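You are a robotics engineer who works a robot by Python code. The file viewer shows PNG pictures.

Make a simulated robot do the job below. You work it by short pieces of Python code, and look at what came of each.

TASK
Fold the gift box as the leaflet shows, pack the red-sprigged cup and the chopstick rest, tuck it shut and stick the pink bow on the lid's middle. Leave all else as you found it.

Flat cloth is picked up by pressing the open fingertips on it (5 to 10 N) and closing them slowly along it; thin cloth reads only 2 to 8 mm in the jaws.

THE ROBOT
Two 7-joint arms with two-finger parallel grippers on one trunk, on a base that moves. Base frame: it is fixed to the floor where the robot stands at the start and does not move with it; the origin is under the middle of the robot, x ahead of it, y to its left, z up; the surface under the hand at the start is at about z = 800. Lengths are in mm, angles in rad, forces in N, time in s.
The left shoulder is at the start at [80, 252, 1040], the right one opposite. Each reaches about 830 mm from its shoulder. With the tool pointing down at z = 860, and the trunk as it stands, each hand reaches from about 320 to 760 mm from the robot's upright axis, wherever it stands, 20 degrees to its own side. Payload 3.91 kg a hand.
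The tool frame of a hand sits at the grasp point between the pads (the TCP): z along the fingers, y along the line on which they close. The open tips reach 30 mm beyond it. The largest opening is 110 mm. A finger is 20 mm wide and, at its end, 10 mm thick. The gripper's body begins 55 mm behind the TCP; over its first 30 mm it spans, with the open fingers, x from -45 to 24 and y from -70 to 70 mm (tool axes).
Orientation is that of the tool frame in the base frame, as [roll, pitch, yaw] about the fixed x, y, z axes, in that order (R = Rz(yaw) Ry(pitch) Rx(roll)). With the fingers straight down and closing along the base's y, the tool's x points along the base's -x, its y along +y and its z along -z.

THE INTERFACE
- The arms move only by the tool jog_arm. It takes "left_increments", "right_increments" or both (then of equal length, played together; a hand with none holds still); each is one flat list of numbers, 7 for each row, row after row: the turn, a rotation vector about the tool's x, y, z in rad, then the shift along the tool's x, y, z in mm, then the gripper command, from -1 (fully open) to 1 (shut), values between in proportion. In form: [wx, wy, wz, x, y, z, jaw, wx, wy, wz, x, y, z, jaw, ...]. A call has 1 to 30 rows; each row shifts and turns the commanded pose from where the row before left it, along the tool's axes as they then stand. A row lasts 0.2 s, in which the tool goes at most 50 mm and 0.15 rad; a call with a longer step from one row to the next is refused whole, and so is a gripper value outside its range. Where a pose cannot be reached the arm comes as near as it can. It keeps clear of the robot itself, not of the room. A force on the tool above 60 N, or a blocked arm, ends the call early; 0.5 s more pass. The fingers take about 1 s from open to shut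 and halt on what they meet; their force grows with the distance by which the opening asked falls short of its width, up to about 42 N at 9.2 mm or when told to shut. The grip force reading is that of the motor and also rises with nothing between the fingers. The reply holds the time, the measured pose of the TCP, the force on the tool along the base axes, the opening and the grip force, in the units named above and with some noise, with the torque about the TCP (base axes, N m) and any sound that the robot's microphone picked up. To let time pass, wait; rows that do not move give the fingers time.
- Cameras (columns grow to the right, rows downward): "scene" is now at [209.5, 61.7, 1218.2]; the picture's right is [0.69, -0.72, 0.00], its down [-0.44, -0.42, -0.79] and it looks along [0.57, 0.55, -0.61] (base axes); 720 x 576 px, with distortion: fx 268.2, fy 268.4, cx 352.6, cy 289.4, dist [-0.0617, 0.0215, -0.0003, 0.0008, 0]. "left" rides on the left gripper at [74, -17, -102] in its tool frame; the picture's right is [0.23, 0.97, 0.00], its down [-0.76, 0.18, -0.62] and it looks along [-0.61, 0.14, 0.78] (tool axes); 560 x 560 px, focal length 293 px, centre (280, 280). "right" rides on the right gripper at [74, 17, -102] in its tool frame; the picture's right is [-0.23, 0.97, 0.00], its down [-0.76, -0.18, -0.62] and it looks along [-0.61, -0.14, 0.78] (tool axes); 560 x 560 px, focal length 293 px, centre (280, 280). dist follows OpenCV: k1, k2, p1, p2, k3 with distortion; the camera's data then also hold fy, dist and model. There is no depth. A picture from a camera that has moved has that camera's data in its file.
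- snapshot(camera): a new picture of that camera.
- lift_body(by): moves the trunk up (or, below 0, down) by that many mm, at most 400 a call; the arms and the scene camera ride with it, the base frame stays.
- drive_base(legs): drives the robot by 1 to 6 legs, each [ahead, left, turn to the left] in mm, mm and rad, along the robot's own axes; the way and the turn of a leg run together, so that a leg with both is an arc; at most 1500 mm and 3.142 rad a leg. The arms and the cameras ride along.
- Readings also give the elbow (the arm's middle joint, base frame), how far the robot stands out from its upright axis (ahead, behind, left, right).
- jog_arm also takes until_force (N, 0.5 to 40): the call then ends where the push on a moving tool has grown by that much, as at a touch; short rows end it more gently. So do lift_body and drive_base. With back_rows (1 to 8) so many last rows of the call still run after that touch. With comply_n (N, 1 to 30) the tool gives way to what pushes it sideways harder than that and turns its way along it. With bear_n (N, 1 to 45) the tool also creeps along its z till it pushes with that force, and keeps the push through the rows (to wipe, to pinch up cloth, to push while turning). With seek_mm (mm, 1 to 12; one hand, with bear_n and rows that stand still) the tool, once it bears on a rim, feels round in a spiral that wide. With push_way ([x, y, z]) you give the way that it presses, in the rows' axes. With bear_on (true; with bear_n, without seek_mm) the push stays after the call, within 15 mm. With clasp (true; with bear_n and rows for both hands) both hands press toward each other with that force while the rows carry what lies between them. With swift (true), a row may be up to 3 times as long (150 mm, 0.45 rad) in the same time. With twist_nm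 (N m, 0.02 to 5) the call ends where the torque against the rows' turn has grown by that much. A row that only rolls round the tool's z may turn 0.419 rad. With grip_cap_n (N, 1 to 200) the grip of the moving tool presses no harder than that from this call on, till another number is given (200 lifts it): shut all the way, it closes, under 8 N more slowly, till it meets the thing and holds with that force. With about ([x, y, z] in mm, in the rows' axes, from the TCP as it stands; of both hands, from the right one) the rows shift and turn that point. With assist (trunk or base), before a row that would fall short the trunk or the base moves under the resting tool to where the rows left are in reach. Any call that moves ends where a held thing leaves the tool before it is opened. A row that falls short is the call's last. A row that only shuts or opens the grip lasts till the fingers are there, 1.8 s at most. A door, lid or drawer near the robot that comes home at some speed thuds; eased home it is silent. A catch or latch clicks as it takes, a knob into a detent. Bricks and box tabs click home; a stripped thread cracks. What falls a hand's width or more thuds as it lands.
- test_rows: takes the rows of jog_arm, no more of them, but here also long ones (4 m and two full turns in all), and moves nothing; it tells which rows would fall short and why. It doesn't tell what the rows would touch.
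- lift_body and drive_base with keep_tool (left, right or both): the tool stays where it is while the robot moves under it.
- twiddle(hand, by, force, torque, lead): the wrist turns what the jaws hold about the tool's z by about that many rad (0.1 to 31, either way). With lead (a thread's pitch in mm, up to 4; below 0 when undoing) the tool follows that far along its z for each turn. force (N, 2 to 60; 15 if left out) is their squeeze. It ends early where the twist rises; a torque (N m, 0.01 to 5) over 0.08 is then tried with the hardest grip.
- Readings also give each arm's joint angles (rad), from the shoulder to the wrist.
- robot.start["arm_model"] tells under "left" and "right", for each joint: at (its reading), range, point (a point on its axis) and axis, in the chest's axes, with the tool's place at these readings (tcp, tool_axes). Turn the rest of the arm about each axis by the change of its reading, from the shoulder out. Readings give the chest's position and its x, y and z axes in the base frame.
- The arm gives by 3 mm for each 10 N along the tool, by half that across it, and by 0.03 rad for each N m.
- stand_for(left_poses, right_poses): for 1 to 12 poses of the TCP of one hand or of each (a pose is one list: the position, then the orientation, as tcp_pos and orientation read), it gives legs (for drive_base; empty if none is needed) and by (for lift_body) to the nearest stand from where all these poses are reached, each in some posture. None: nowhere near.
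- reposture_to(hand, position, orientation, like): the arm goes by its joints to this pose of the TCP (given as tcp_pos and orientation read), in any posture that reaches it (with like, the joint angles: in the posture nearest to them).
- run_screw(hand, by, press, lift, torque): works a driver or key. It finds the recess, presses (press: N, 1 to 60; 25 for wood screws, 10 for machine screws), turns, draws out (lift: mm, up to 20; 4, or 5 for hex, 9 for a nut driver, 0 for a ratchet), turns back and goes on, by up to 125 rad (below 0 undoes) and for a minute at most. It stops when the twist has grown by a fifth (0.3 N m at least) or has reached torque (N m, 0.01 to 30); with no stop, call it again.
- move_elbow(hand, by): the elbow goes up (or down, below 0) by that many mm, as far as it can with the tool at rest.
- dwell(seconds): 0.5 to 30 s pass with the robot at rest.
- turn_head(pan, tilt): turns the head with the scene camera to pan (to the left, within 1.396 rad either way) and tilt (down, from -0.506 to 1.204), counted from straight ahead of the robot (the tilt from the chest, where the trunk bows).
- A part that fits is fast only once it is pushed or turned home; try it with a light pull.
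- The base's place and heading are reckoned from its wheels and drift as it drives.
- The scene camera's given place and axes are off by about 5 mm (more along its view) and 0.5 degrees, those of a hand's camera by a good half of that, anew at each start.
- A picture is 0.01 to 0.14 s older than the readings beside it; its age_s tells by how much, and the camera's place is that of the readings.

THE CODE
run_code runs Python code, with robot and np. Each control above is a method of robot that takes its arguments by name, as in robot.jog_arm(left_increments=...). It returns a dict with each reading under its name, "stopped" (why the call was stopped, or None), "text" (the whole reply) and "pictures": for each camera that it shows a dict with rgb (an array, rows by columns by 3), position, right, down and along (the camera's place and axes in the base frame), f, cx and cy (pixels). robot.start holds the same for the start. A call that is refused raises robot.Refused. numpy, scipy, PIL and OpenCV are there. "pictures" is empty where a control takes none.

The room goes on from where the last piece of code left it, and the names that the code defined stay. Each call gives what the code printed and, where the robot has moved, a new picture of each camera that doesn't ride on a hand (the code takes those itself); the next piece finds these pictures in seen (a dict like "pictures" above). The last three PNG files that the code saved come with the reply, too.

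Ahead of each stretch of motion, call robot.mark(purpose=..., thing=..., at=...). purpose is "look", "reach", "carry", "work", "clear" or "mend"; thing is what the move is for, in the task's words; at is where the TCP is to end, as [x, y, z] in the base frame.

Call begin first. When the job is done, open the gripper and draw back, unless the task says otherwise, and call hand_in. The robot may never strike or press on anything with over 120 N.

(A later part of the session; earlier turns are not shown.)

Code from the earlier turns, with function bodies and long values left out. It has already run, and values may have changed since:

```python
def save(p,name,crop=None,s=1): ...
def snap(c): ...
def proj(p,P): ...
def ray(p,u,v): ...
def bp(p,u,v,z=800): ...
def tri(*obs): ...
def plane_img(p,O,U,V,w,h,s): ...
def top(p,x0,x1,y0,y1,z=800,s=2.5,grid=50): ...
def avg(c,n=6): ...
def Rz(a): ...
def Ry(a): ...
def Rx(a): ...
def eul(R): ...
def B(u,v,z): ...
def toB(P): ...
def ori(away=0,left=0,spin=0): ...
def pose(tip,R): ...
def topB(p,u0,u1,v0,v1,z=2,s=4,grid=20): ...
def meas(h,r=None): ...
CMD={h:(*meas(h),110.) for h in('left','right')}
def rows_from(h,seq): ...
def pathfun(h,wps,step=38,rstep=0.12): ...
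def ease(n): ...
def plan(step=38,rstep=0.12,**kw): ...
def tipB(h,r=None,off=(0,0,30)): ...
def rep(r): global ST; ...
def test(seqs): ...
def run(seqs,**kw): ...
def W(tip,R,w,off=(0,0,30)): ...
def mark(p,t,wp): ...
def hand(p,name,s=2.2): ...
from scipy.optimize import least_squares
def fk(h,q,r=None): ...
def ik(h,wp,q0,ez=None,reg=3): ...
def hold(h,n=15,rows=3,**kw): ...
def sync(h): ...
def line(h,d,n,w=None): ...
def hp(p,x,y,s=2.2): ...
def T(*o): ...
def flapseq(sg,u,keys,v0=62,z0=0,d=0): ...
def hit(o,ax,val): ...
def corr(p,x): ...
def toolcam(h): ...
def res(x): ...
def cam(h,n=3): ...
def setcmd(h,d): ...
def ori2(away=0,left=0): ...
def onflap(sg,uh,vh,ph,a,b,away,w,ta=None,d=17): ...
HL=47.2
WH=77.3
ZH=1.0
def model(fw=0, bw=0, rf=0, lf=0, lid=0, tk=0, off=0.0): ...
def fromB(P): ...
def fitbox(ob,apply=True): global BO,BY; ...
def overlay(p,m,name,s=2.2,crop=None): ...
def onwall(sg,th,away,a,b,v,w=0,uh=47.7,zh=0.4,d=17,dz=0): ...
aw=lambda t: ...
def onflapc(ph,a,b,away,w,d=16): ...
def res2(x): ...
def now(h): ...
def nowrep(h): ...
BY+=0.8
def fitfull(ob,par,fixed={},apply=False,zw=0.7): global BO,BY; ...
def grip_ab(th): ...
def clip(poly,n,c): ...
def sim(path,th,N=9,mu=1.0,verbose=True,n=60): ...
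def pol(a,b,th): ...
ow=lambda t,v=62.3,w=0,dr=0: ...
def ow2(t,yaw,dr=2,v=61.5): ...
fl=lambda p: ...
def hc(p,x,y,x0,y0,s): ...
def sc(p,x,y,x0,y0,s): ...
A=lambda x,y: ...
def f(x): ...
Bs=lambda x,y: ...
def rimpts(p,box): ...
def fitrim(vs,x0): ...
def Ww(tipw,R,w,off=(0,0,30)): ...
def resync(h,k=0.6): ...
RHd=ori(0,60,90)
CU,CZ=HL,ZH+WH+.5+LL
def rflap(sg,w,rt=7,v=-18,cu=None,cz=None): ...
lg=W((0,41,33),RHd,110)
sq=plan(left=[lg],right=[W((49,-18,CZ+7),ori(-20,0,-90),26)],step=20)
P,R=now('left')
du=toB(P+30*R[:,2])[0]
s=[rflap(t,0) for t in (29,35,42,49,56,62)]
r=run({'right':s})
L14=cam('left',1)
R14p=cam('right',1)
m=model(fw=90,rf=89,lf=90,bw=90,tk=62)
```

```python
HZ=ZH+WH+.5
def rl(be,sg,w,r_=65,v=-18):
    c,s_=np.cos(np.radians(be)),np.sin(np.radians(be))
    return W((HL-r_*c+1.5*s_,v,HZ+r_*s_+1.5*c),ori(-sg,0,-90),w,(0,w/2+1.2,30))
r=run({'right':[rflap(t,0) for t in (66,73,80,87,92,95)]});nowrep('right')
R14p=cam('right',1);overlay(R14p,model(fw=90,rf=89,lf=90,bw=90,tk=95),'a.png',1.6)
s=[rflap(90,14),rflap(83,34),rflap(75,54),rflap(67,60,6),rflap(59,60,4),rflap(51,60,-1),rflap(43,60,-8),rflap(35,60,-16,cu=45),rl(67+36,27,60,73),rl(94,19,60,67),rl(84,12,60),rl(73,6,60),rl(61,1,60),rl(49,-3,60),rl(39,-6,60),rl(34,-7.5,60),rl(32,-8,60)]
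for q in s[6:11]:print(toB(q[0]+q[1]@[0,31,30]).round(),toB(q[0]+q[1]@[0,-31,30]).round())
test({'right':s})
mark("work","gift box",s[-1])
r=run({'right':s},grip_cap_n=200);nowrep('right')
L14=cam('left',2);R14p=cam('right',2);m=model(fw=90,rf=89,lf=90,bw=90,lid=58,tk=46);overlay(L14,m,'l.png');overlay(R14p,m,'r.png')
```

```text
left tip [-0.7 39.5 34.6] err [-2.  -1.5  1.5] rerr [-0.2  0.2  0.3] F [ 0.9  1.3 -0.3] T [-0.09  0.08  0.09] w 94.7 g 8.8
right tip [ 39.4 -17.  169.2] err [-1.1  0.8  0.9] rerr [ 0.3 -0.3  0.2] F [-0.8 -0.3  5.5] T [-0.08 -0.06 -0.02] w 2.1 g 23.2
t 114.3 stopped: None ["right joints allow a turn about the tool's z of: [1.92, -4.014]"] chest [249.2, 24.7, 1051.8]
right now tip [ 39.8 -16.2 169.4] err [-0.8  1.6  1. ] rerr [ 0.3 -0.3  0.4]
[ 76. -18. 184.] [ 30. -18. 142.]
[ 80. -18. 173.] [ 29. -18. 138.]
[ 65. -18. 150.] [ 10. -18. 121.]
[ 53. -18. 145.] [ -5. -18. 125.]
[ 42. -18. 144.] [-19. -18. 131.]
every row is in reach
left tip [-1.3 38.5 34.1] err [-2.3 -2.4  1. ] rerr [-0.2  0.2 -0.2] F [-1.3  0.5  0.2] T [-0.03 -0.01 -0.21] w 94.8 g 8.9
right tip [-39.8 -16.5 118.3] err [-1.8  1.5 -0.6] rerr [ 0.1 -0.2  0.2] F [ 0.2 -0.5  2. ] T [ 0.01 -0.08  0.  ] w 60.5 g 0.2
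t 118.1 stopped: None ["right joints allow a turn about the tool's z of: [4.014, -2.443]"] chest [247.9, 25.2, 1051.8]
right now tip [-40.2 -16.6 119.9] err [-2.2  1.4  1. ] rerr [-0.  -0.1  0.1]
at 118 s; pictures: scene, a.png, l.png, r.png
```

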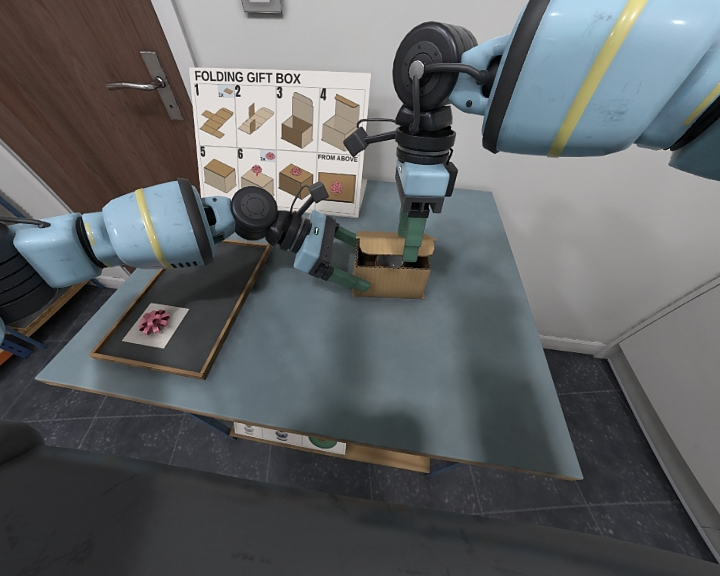

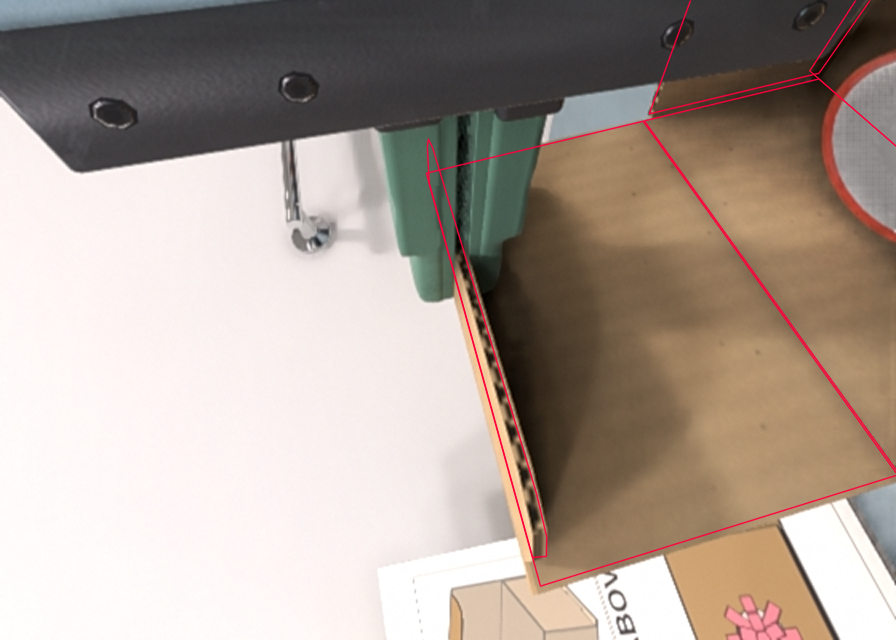

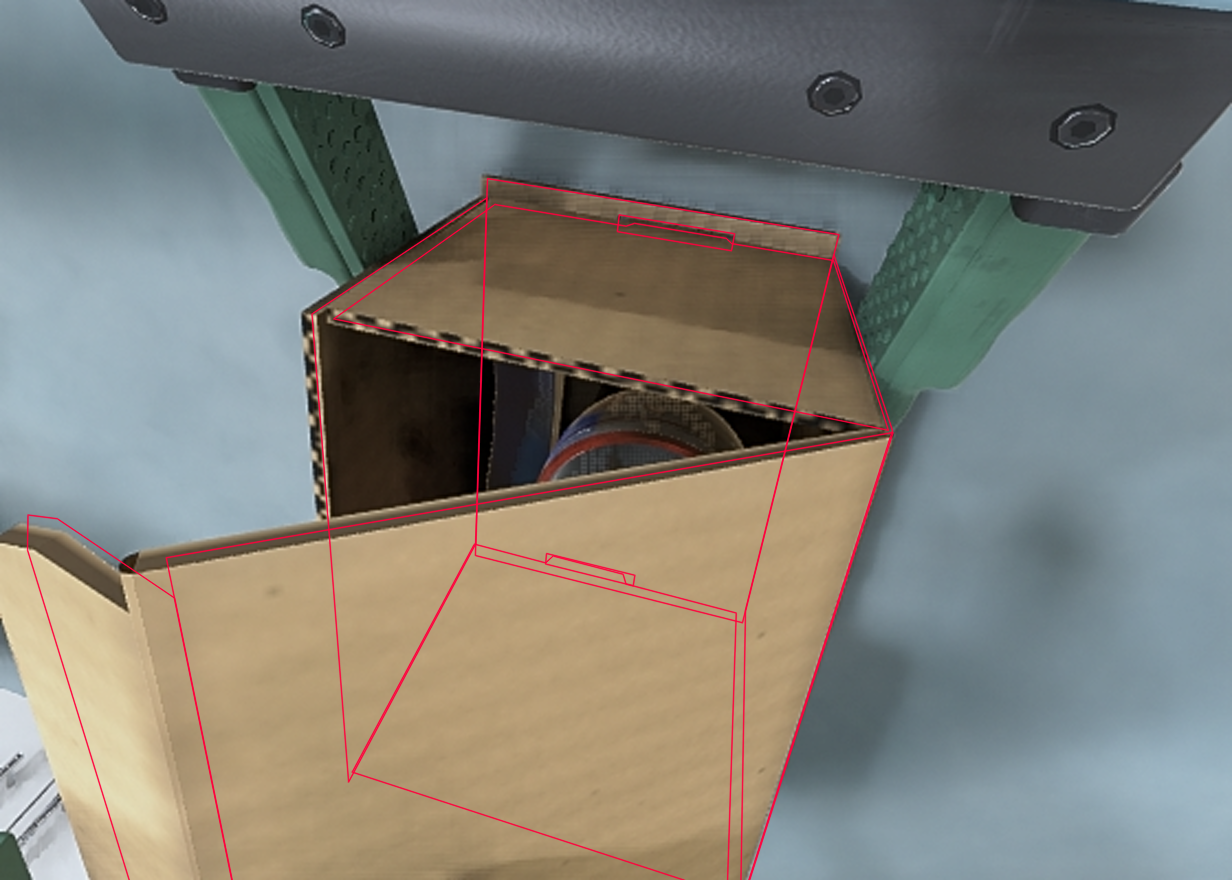

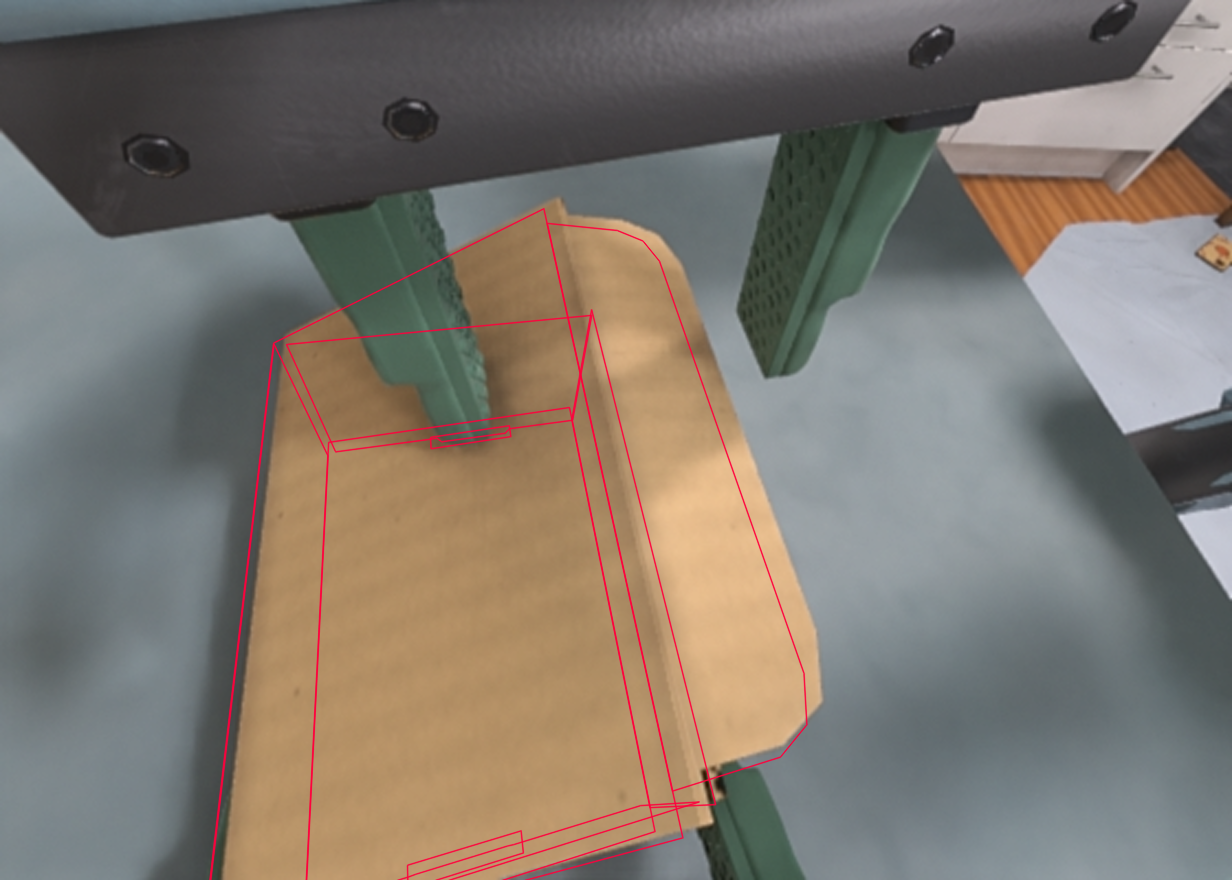

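```python
print('tri root',T(hp(L14,130,612),hp(R14p,703,768)),'chamf',T(hp(L14,30,548),hp(R14p,785,743)),'corner',T(hp(L14,126,574),hp(R14p,708,825)))
print('L: hinge',hit(hp(L14,890,433),1,63.3),'crease',hit(hp(L14,133,563),1,63.3),'wall top',hit(hp(L14,309,317),1,63.3),'flap',hit(hp(L14,130,612),1,56.5),hit(hp(L14,30,548),1,56.5))
print('R: left corner',hit(hp(R14p,708,825),1,63.3),'right corner',hit(hp(R14p,558,198),1,-63.3),'hinge R',hit(hp(R14p,284,337),1,-63.3))
pts=[((708,825),'lid',1),((558,198),'lid',2),((284,337),'lid',3),((703,768),'tuck',0),((567,215),'tuck',7)]
def f(x):
    du,dv,dz,be,ga,ll,tl,hw,hw2=x;H=np.array([HL+du,dv,HZ+dz]);b,g=np.radians([be,ga])
    el=np.array([-np.cos(b),0,np.sin(b)]);nl=np.array([np.sin(b),0,np.cos(b)]);ef=np.array([-np.cos(g-b),0,-np.sin(g-b)]);nf=np.array([-np.sin(g-b),0,np.cos(g-b)]);C=H+ll*el;V=np.array([0,1.,0])
    ob=[(C+1.4*nf+63.3*V,(708,825)),(C+1.4*nf-63.3*V,(558,198)),(H+1.4*nl-63.3*V,(284,337)),(C+1.4*nf+tl*ef+hw2*V,(817,636)),(C+1.4*nf+tl*ef-hw2*V,(683,268)),(C+1.4*nf+hw*V+ef,(703,768)),(C+1.4*nf-hw*V+ef,(567,215))]
    e=[]
    for X,q in ob:
        p,u,v=hp(R14p,*q);e+=list(proj(p,fromB(X))-[u,v])
    P,R=RN;E=toB(P+R@[0,31.5,30])
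    return e+[((E-H)@nl-1.4)*1.0,(tl-30.3)*2,(ll-90.5)/1.5,du/2,dz/2]
RN=now('right')
s=least_squares(f,[0,0,0,32,46,91,30,57,40]);print(s.x,s.fun.round(1))
```

```text
tri root (array([-33.8,  56.2, 127.8]), [array([1.9, 0.8]), array([1.3, 0.6])]) chamf (array([-49. ,  56.4, 124.6]), [array([-0.1, -0.1]), array([-0.1, -0.1])]) corner (array([-32.3,  62.4, 128.4]), [array([2. , 0.9]), array([1.4, 0.7])])
L: hinge [46.713 63.3   79.105] crease [-31.425  63.3   127.854] wall top [-46.973  63.3    79.41 ] flap [-32.978  56.5   128.001] [-48.944  56.5   124.582]
R: left corner [-34.898  63.3   119.11 ] right corner [-32.633 -63.3   130.109] hinge R [ 43.869 -63.3    81.249]
[-3.499 -0.559  0.4   32.725 48.56  90.449 30.795 57.006 43.602] [-1.1 -0.2 -0.  -0.2  0.6 -0.2 -0.   0.6  1.5  0.7  0.1 -0.2  0.5 -0.5  0.7  1.  -0.  -1.7  0.2]
at 118 s; pictures: none, as the robot has not moved
```

```python
HU,HZ,LD=44.2,79.3,91.
def geo(be,ga):
    b,g=np.radians([be,ga]);H=np.array([HU,HZ])
    el=np.array([-np.cos(b),np.sin(b)]);nl=np.array([np.sin(b),np.cos(b)]);ef=np.array([-np.cos(g-b),-np.sin(g-b)]);nf=np.array([-np.sin(g-b),np.cos(g-b)])
    return H,el,nl,H+LD*el,ef,nf
def two(be,ga,d=13,w=35.5,lift=0.,v=-17):
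    H,el,nl,C,ef,nf=geo(be,ga);F=C+d*ef+1.5*nf;gap=w*1.011+1.9
    dep=1.5+lift-(F-H)@nl;sg=np.degrees(np.arcsin(dep/gap))-be
    return W((F[0],v,F[1]),ori(-sg,0,-90),w,(0,-gap/2,30))
resync('right',0.8)
a=two(31,46);E=toB(a[0]+a[1]@[0,18.9,30])
s=[W(E+[0,0,1],ori(12,0,-90),52,(0,27.2,30)),W(E+[0,0,.5],ori(16,0,-90),43,(0,22.7,30)),a,a,two(30,52,lift=.3),two(29.5,60,lift=.6),two(29,69,lift=.8),two(28.5,78,lift=1)]
test({'right':s})
mark("work","gift box",two(12,108))
r=run({'right':s});nowrep('right')
L14=cam('left',2);R14p=cam('right',2);m=model(fw=90,rf=89,lf=90,bw=90,lid=61.5,tk=78);overlay(L14,m,'l.png');overlay(R14p,m,'r.png');save(avg('scene',4),'s.png',(335,205,455,310),8)
```

```text
every row is in reach
left tip [-0.5 37.5 34.9] err [-1.7 -3.4  1.8] rerr [-0.2  0.3  0.2] F [ 2.6  0.4 -0.2] T [-0.06  0.02  0.12] w 94.8 g 8.3
right tip [-28.1 -16.6 110.5] err [-1.3  0.3 -1.5] rerr [0.2 0.4 0.1] F [-3.3 -0.2  3.3] T [-0.04  0.17 -0.01] w 36.2 g 1.8
t 120.1 stopped: None ["right joints allow a turn about the tool's z of: [4.014, -2.443]"] chest [248.0, 25.3, 1051.3]
right now tip [-27.3 -16.5 111.9] err [-0.5  0.4 -0.2] rerr [0.2 0.5 0.1]
at 120 s; pictures: scene, l.png, r.png, s.png
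```

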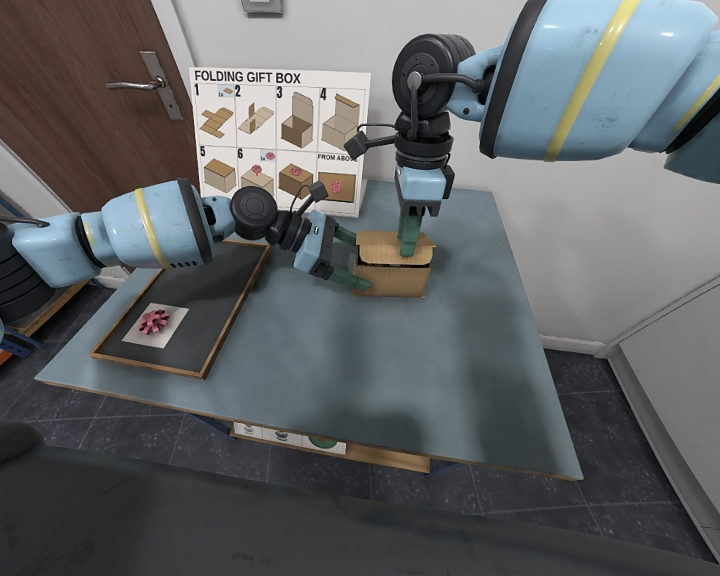

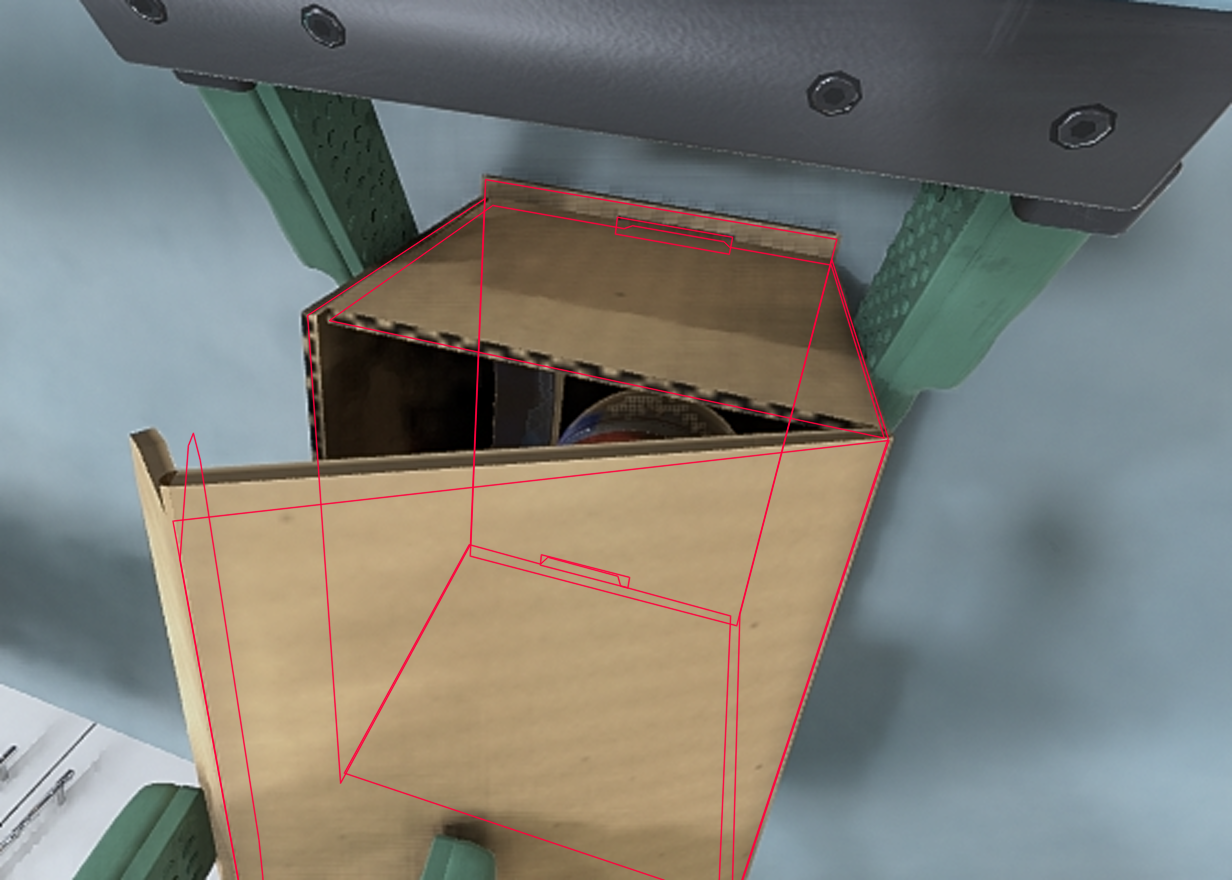

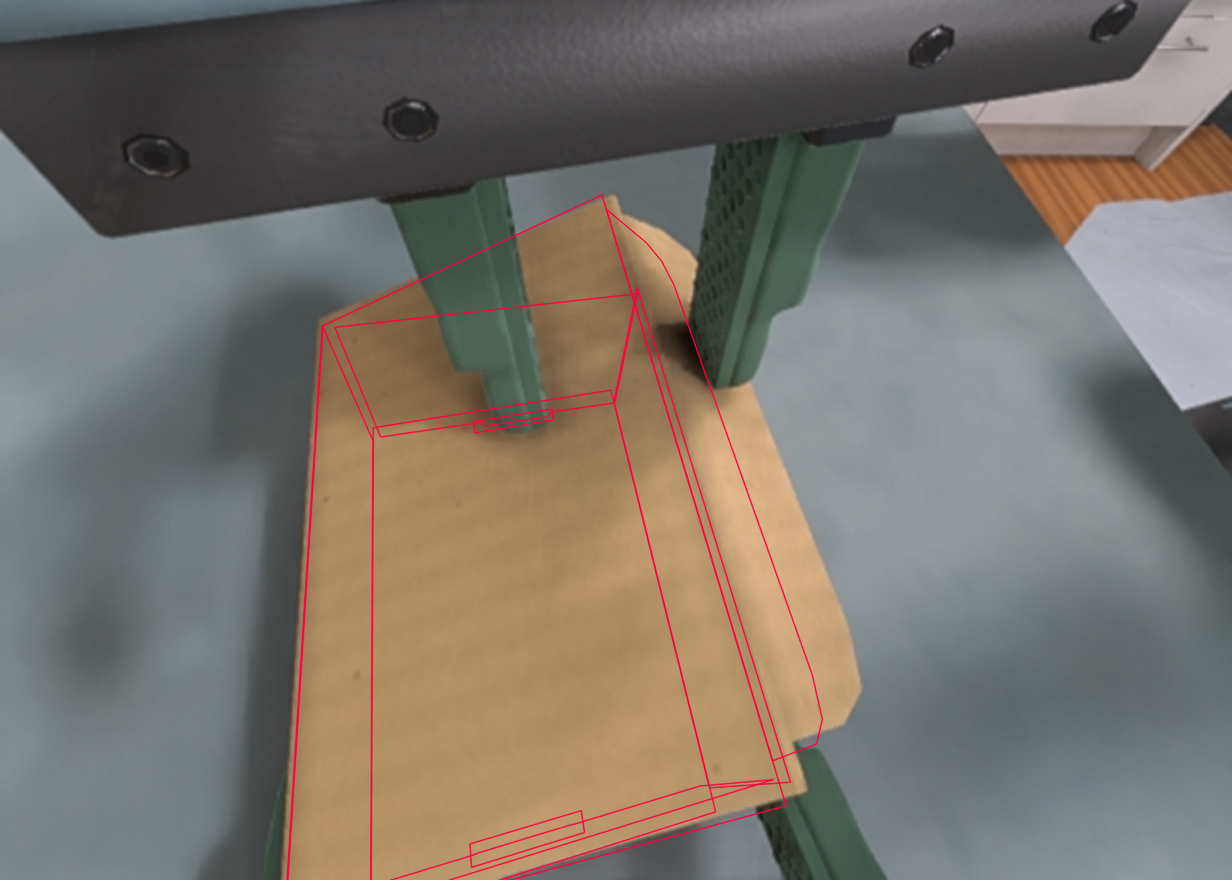

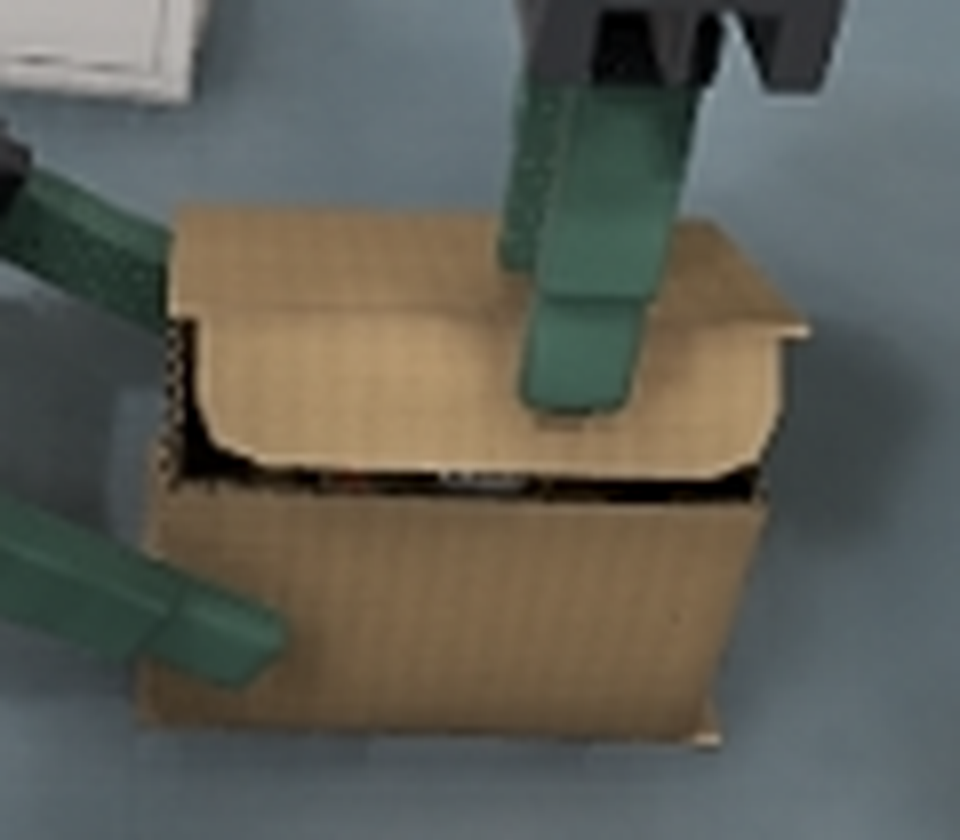

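```python
def fitlid(p,pts,x0,w):
    RN=now('right');gap=w*1.011+1.9
    def g(x):
        du,dv,dz,be,ga,yw=x;H=np.array([HL,0,79.3]);b,g=np.radians([be,ga])
        el=np.array([-np.cos(b),0,np.sin(b)]);nl=np.array([np.sin(b),0,np.cos(b)]);ef=np.array([-np.cos(g-b),0,-np.sin(g-b)]);nf=np.array([-np.sin(g-b),0,np.cos(g-b)]);C=H+91*el;V=np.array([0,1.,0])
        D=dict(cl=C+1.4*nf+63.3*V,cr=C+1.4*nf-63.3*V,hr=H+1.4*nl-63.3*V,tl=C+1.4*nf+30.6*ef+43.6*V,rl=C+1.4*nf+57*V+ef,rr=C+1.4*nf-57*V+ef,wl=np.array([-HL-.7,63.3,78.8]),wr=np.array([-HL-.7,-63.3,78.8]))
        return {k:Rz(yw)@v+[du,dv,dz] for k,v in D.items()},(H,el,nl,C,ef,nf)
    def f(x):
        D,_=g(x);e=[]
        for k,q in pts.items():
            _,u,v=hp(p,*q);e+=list(proj(p,fromB(D[k]))-[u,v])
        return e+[x[2]/1.5]
    s=least_squares(f,[-3,0,0,*x0,0]);_,(H,el,nl,C,ef,nf)=g(s.x);inv=lambda X:(toB(X)-s.x[:3])@Rz(s.x[5])
    F=inv(RN[0]+RN[1]@[0,-gap/2,30]);E=inv(RN[0]+RN[1]@[0,gap/2,30])
    print('du dv dz be ga yaw',s.x,s.fun.round(1));print('front d',(F-C)@ef,'off',(F-C)@nf,'rear r',(E-H)@el,'off',(E-H)@nl,'flap tip',C+30.6*ef+1.4*nf);return s.x
fitlid(R14p,dict(cl=(806,790),cr=(612,194),hr=(321,317),tl=(849,624),rl=(793,742),rr=(619,211)),[26,65],36.2)
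print(hit(hp(L14,168,479),1,63.3),hit(hp(L14,141,432),1,53))
```

```text
du dv dz be ga yaw [-0.314 -0.823  0.229 26.631 62.131  0.169] [ 0.4 -0.4 -0.4  0.8  0.9 -1.6 -0.6 -1.6  0.4  1.9 -0.9  0.3  0.2]
front d 13.591956680874363 off 1.6739849507003826 rear r 62.86542756979261 off 2.493238686587222 flap tip [-59.871   0.    103.46 ]
[-37.109  63.3   116.918] [-58.181  53.    101.349]
at 120 s; pictures: none, as the robot has not moved
```

```python
r=run({'left':[CMD['left']]},grip_cap_n=24)
def sh(wp,du,dz=0):return (wp[0]+Rz(BY)@np.array([du,0,dz],float),wp[1],wp[2])
s=[sh(two(27,70,13.6,lift=1),5.5,-1),sh(two(26.5,78,13.6,lift=1),8,-1),sh(two(26,85,13.6,lift=1),10.5,-1),sh(two(25.5,91,13.6,lift=1),12.5,-1)]
r=run({'right':s});nowrep('right');nowrep('left')
L14=cam('left',2);R14p=cam('right',2);hand(L14,'l.png');hand(R14p,'r.png');save(avg('scene',4),'s.png',(335,205,455,310),8)
```

```text
left tip [-0.4 37.6 34.9] err [-1.6 -3.3  1.8] rerr [-0.2  0.3  0.2] F [ 3.  -0.6 -0.6] T [0.05 0.03 0.2 ] w 94.8 g 23.7
right tip [-28.  -16.6 110.5] err [-1.2  0.2 -1.5] rerr [0.3 0.4 0.1] F [-3.1 -0.7  2.2] T [-0.04  0.18 -0.02] w 35.9 g 1.3
t 120.8 stopped: None ['left_mean force: [2.86, 0.41, 0.13]', 'right_mean force: [-3.21, -1.13, 2.66]', "left joints allow a turn about the tool's z of: [5.236, -1.222]"] chest [248.1, 25.2, 1051.3]
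left tip [ 4.5 41.7 35. ] err [2.6 0.7 1.9] rerr [-0.2  0.8  1.9] F [11.2 -0.5 -0.4] T [-0.13  0.32  0.75] w 94.8 g 23.7
right tip [-18.4 -14.6 104.5] err [-4.3  2.4 -1.1] rerr [0.1 1.1 0.3] F [-12.4  -0.6   4.6] T [0.04 0.43 0.07] w 37.4 g 6.3
t 121.9 stopped: None ["right joints allow a turn about the tool's z of: [3.84, -2.443]"] chest [247.9, 25.2, 1051.3]
right now tip [-19.4 -15.6 105.4] err [-5.1  1.4 -0.2] rerr [0.1 1.3 0.3]
left now tip [ 5.2 42.4 34.2] err [3.5 1.4 1.1] rerr [-0.2  0.8  1.7]
at 122 s; pictures: scene, l.png, r.png, s.png
```

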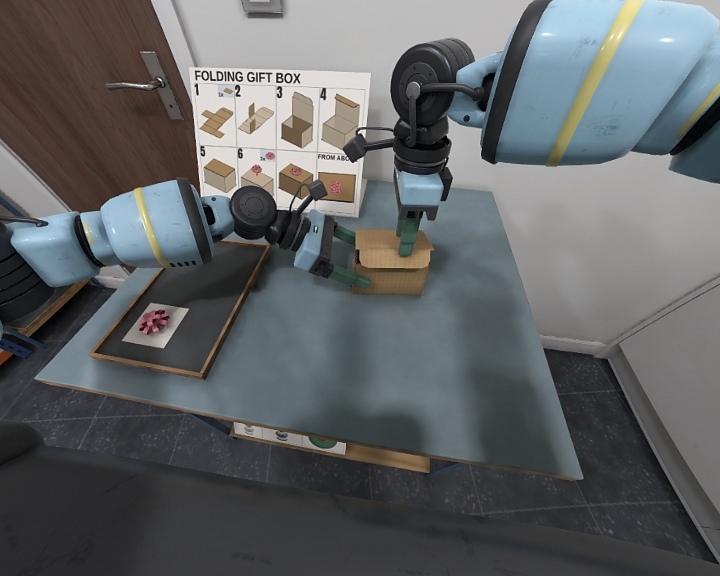

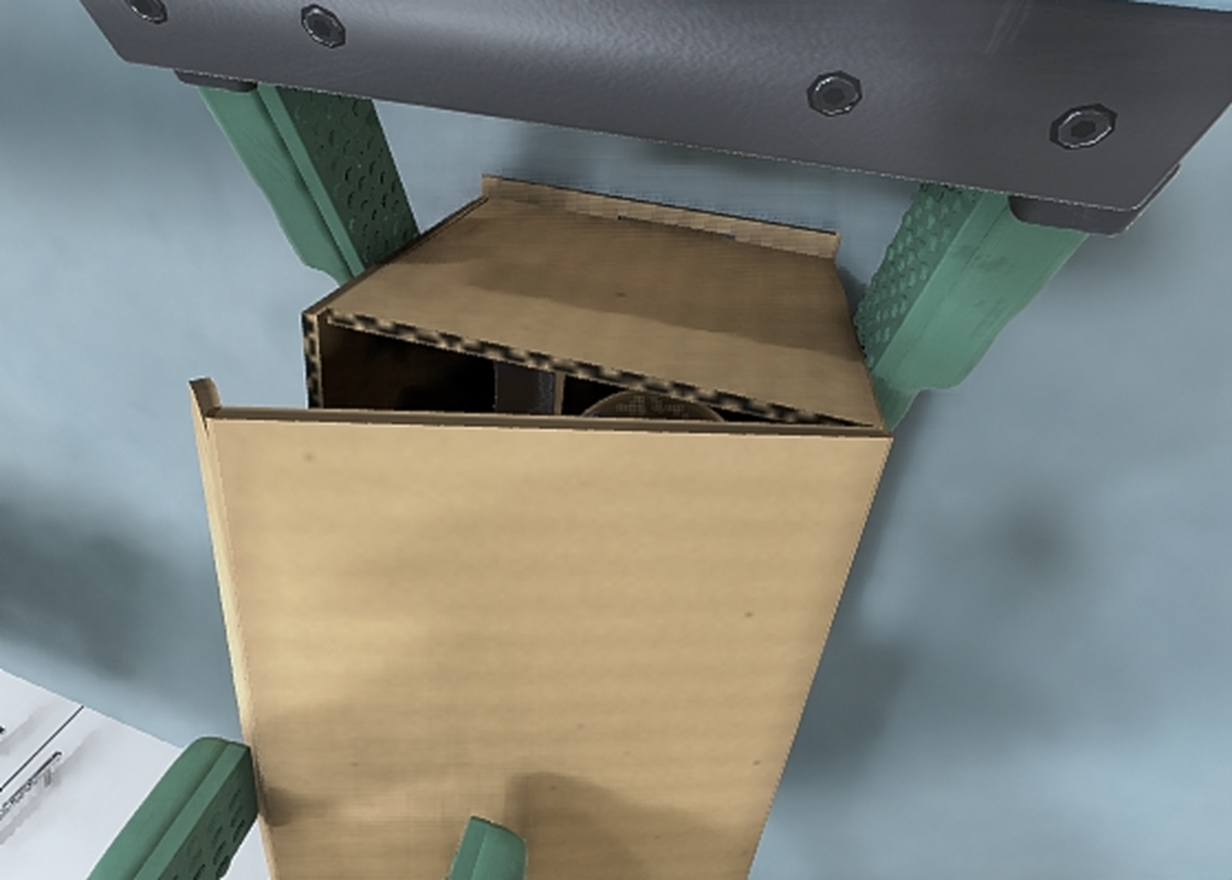

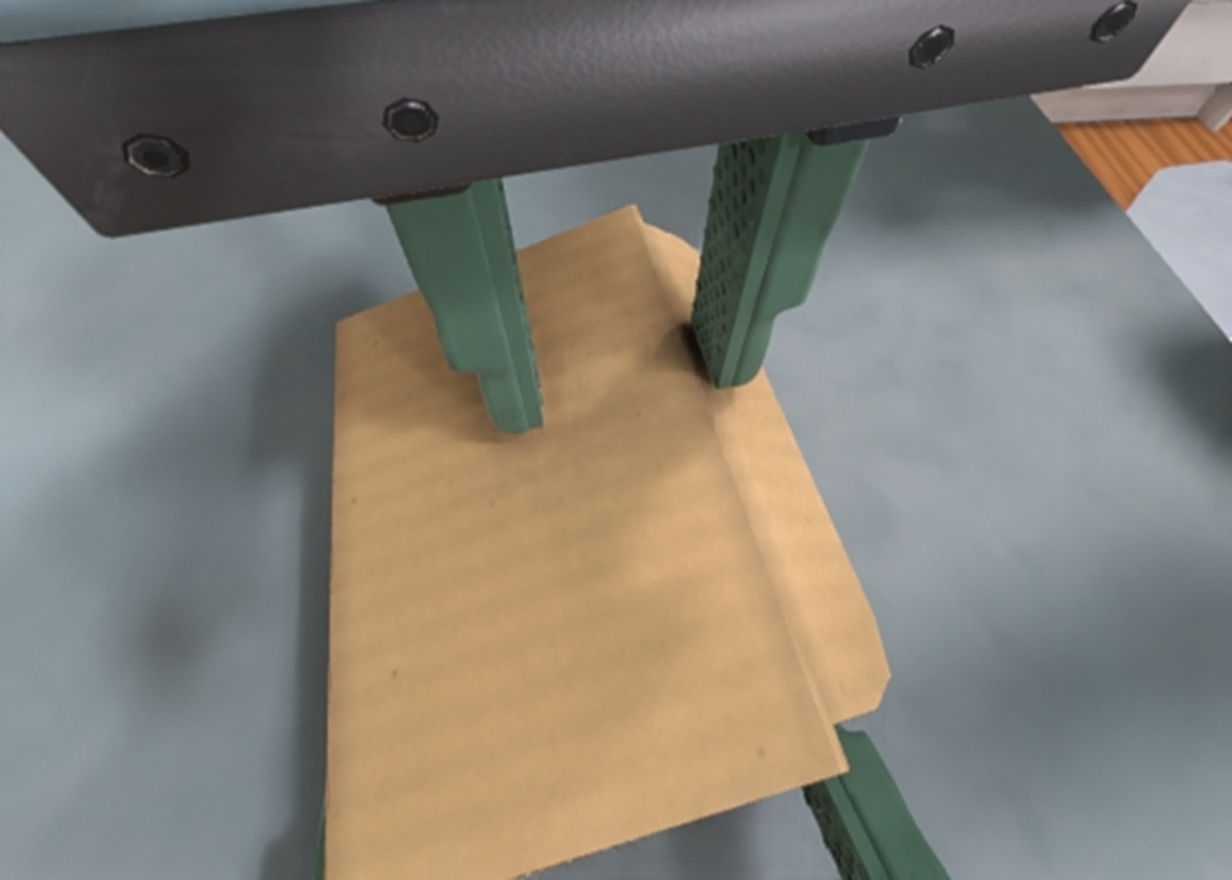

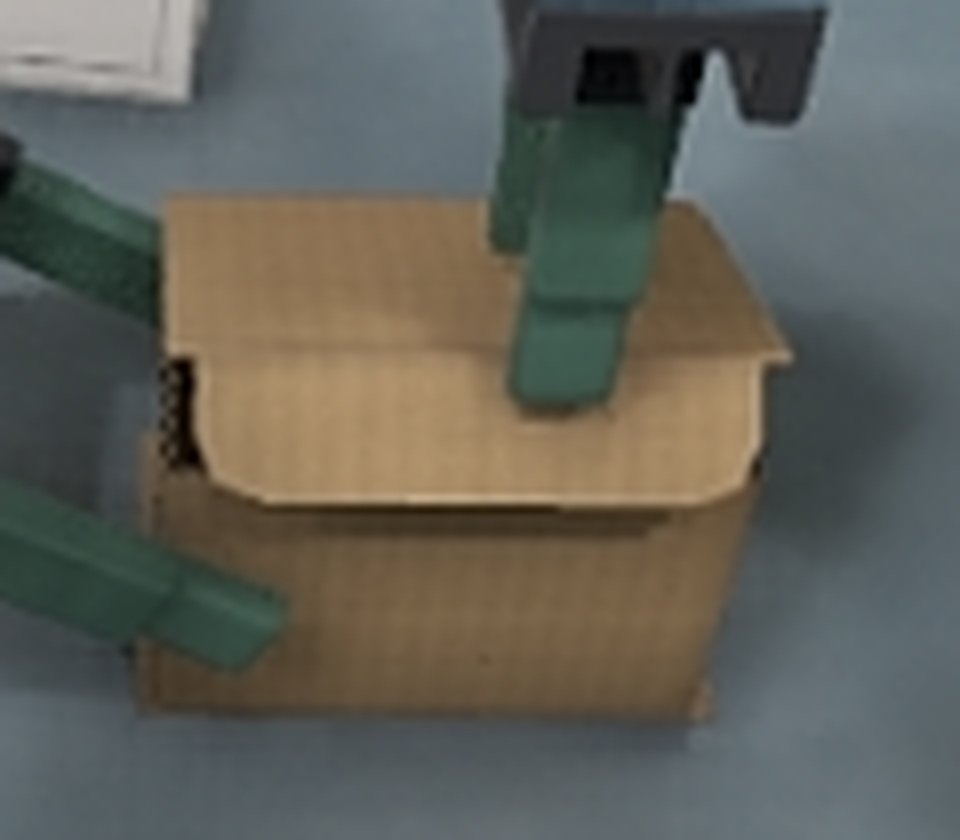

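```python
fitlid(R14p,dict(cl=(849,770),cr=(636,204),hr=(337,321),tl=(877,617),rl=(834,725),rr=(644,222)),[19,68],37.4)
HU=44.8
def padpin(be,ga,sg,w=62,up=5,v=-17):
    H,el,nl,C,ef,nf=geo(be,ga);F=C+30.6*ef+1.5*nf;gap=w*1.011+1.9
    return W((F[0],v,F[1]),ori(-sg,0,-90),w,(0,-gap/2,30-up))
def rear(be,sg,w,r_,lift=0,v=-17):
    H,el,nl,C,ef,nf=geo(be,0);E=H+r_*el+(1.5+lift)*nl;gap=w*1.011+1.9
    return W((E[0],v,E[1]),ori(-sg,0,-90),w,(0,gap/2,30))
def show(s):
    for q in s:
        gap=q[2]*1.011+1.9;E=toB(q[0]+q[1]@[0,gap/2,30]);F=toB(q[0]+q[1]@[0,-gap/2,30]);d=E[[0,2]]-[HU,HZ]
        print('front',F[[0,2]].round(1),'rear r %.1f beta %.1f'%(np.hypot(*d),np.degrees(np.arctan2(d[1],-d[0]))-np.degrees(1.5/np.hypot(*d))),'w',q[2])
s=[rear(27,-2,35.5,55),rear(28,-6,40,60),rear(29,-8,54,61),rear(29,-7,66,61),rear(29,-4,66,60),padpin(29,50,-2,66,6)]
s+=[sh(padpin(be,ga,sg,66,6),du,-1) for be,ga,sg,du in((29,58,0,1.5),(29.5,68,2,3.5),(30,80,4,5),(31,92,6,6.5))]
show([CMD['right']]+s);test({'right':s})
mark("mend","gift box",s[-1])
r=run({'right':s});nowrep('right')
L14=cam('left',2);R14p=cam('right',2);hand(L14,'l.png');hand(R14p,'r.png');save(avg('scene',4),'s.png',(335,205,455,310),8)
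```

```text
du dv dz be ga yaw [ 4.022  0.621 -0.65  18.409 58.656  1.412] [ 0.2 -0.5 -0.   0.1  0.5 -0.3 -0.3 -0.9  0.1  1.3 -0.4  0.2 -0.4]
front d 4.327483416706805 off 1.8155787983244611 rear r 56.808392571428605 off 8.77877143724573 flap tip [-63.404   0.     89.336]
front [-32.4 105.7] rear r 47.4 beta 31.8 w 35.5
front [-41.3 106.9] rear r 55.0 beta 27.0 w 35.5
front [-49.6 113.2] rear r 60.0 beta 28.0 w 40.0
front [-63.8 118. ] rear r 61.0 beta 29.0 w 54.0
front [-75.9 118.5] rear r 61.0 beta 29.0 w 66.0
front [-75.4 114.5] rear r 60.0 beta 29.0 w 66.0
front [-64.1 107.9] rear r 48.1 beta 31.2 w 66.0
front [-60.8 102.9] rear r 43.8 beta 30.6 w 66.0
front [-55.6  99.2] rear r 38.9 beta 32.9 w 66.0
front [-49.4  95.3] rear r 33.1 beta 36.4 w 66.0
front [-42.2  93.2] rear r 28.2 beta 45.2 w 66.0
every row is in reach
left tip [ 0.9 40.4 35.2] err [-0.4 -0.6  2.1] rerr [-0.2  0.3  0.4] F [ 3.3 -0.9  0.8] T [0.06 0.1  0.26] w 94.8 g 24.1
right tip [-10.1 -16.1  94.6] err [-1.6  0.8 -2.1] rerr [0.3 0.6 0.2] F [-3.4  0.7  1.8] T [ 0.04  0.12 -0.07] w 66.2 g 1.3
t 124.4 stopped: None ["right joints allow a turn about the tool's z of: [3.84, -2.443]"] chest [249.3, 26.0, 1051.0]
right now tip [ -9.1 -16.5  95.1] err [-0.6  0.3 -1.6] rerr [0.4 0.8 0.2]
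at 124 s; pictures: scene, l.png, r.png, s.png
```

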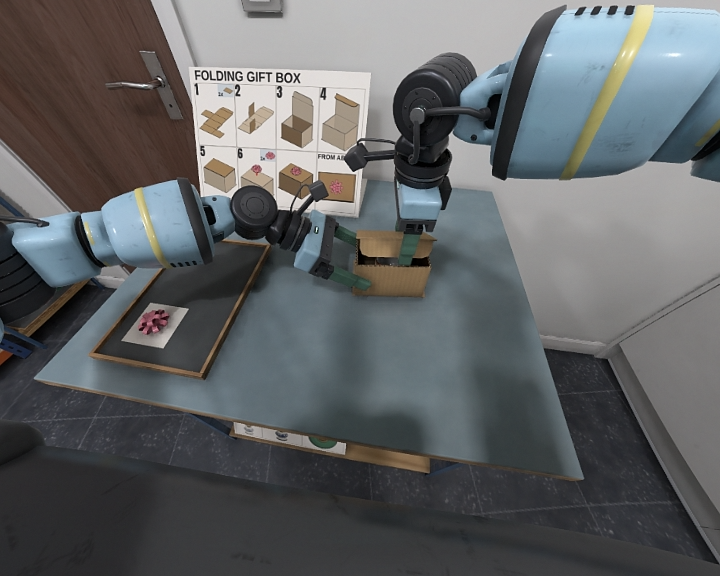

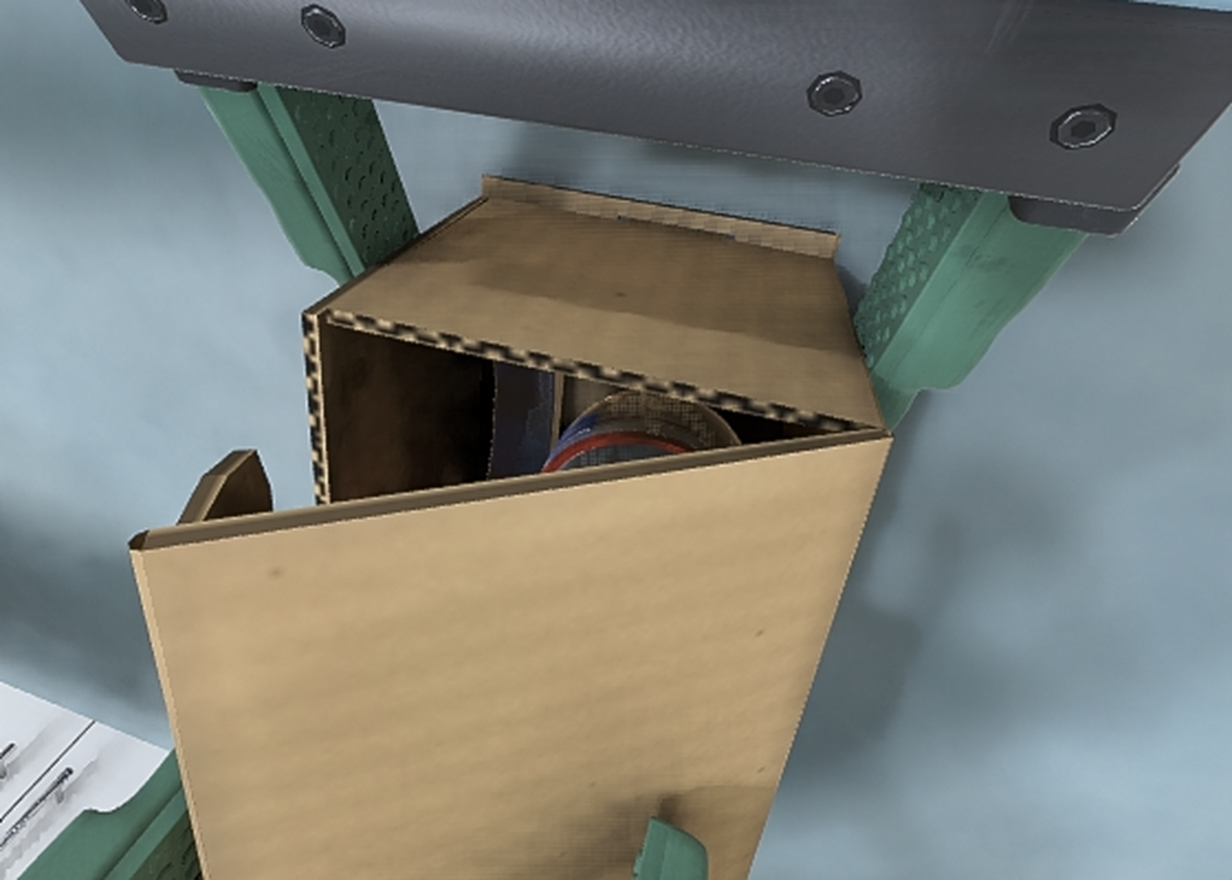

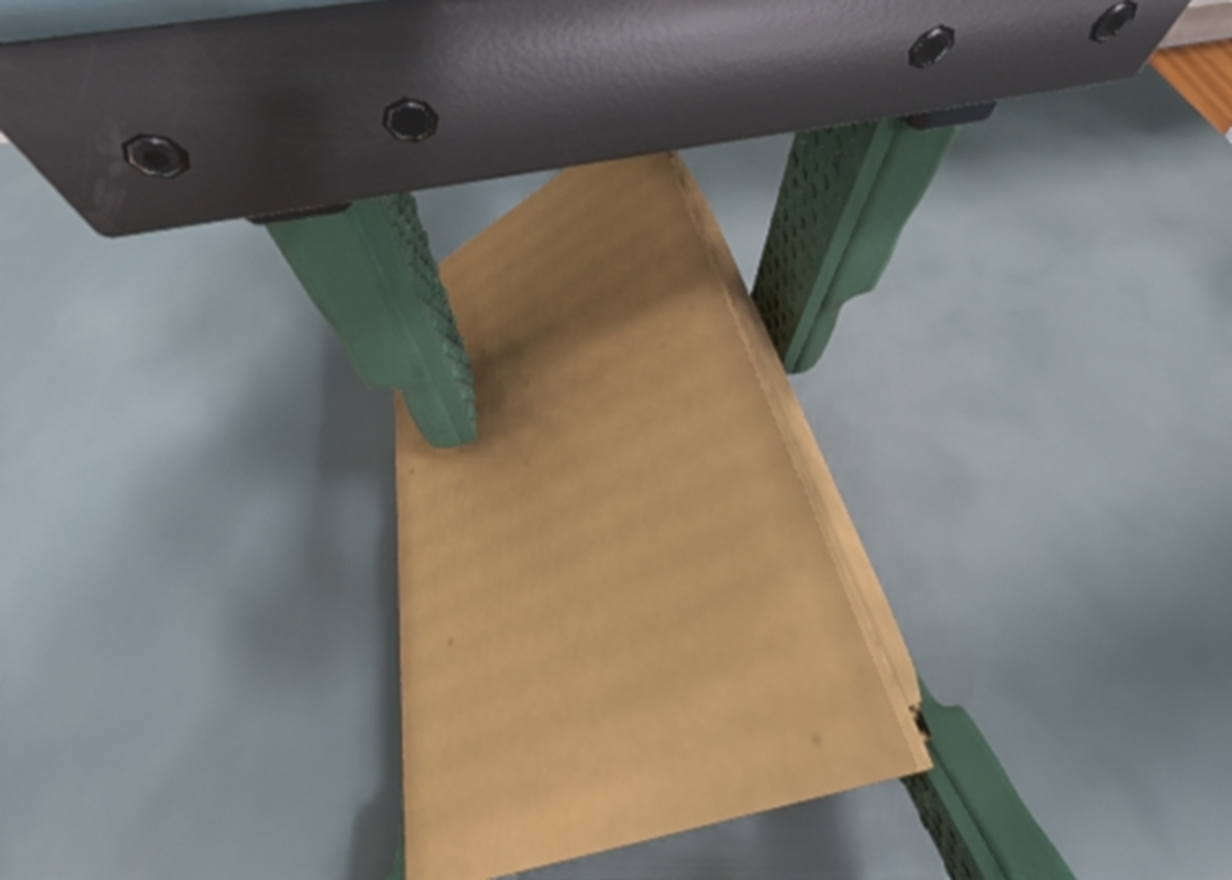

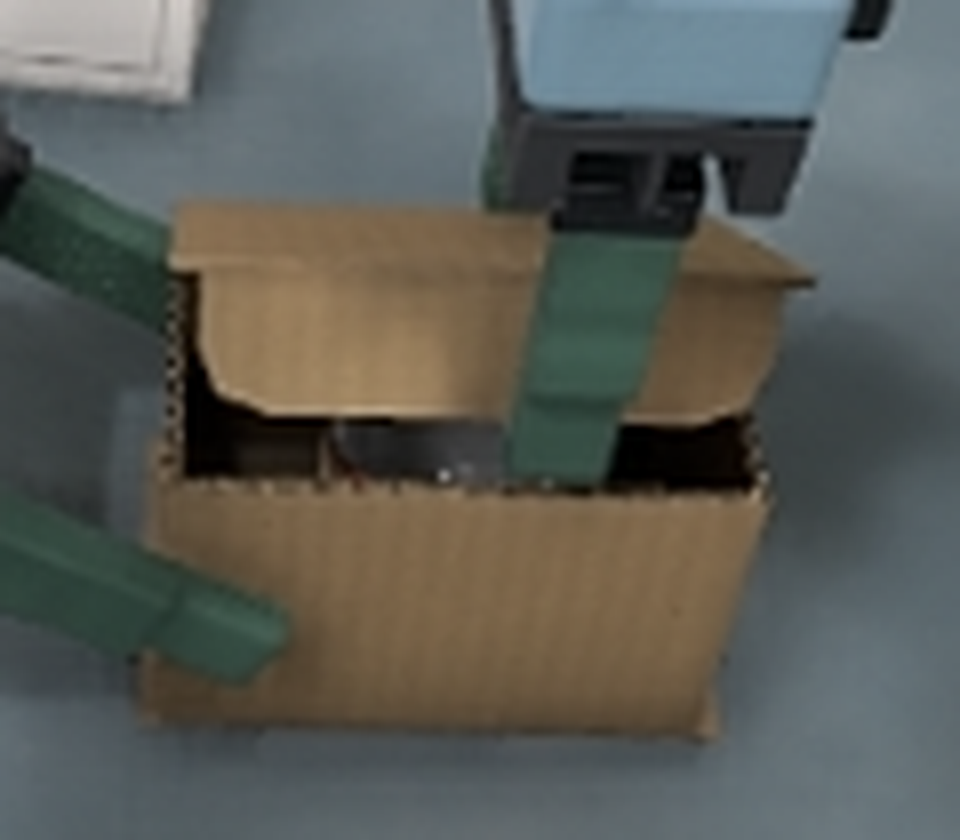

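```python
s=[sh(padpin(be,ga,sg,66,6),du,-1) for be,ga,sg,du in((31,102,7,7),(31,110,8,7.5),(31,114,8,7.5),(31,114,8,7.5),(30.5,98,6,5),(29.5,82,3,2.5),(28.5,68,0.5,1))]
s+=[rear(27.5,-2,66,48),rear(27.5,-7,64,53),rear(27.5,-11,60,54)]
a=two(27.5,56,20.5,52)
s+=[sh(a,-1.5,0.5),a]
show(s);test({'right':s})
r=run({'right':s});nowrep('right')
L14=cam('left',2);R14p=cam('right',2);hand(L14,'l.png');hand(R14p,'r.png');save(avg('scene',4),'s.png',(335,205,455,310),8)
```

```text
front [-36.9  90.8] rear r 24.0 beta 52.1 w 66.0
front [-32.2  89.5] rear r 21.7 beta 61.5 w 66.0
front [-30.1  89. ] rear r 20.5 beta 66.1 w 66.0
front [-30.1  89. ] rear r 20.5 beta 66.1 w 66.0
front [-41.1  90.8] rear r 25.7 beta 43.3 w 66.0
front [-51.4  93.8] rear r 33.0 beta 30.5 w 66.0
front [-58.7  97.4] rear r 39.6 beta 26.1 w 66.0
front [-65.7 105.2] rear r 48.0 beta 27.5 w 66.0
front [-67.6 113.2] rear r 53.0 beta 27.5 w 64.0
front [-63.8 117.5] rear r 54.0 beta 27.5 w 60.0
front [-56.1 113.4] rear r 53.8 beta 27.2 w 52.0
front [-54.6 112.9] rear r 52.2 beta 27.5 w 52.0
every row is in reach
left tip [-9.9 37.6 34.1] err [-10.   -3.4   1. ] rerr [-0.2  0.2 -2.2] F [-12.8  -0.6  -0.8] T [-0.18 -0.14 -0.73] w 94.8 g 24.5
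right tip [-18.5 -17.6 118.6] err [ 7.1 -1.  10. ] rerr [ 0.5 -4.  -0.9] F [12.3 -4.7 21.3] T [ 0.12 -1.87 -0.37] w 59.2 g 30.5
t 127.3 stopped: None ["right joints allow a turn about the tool's z of: [4.014, -2.269]"] chest [247.8, 25.5, 1050.6]
right now tip [-18.2 -19.9 117.7] err [ 7.5 -3.2  9.2] rerr [ 0.4 -3.9 -0.9]
at 127 s; pictures: scene, l.png, r.png, s.png
```

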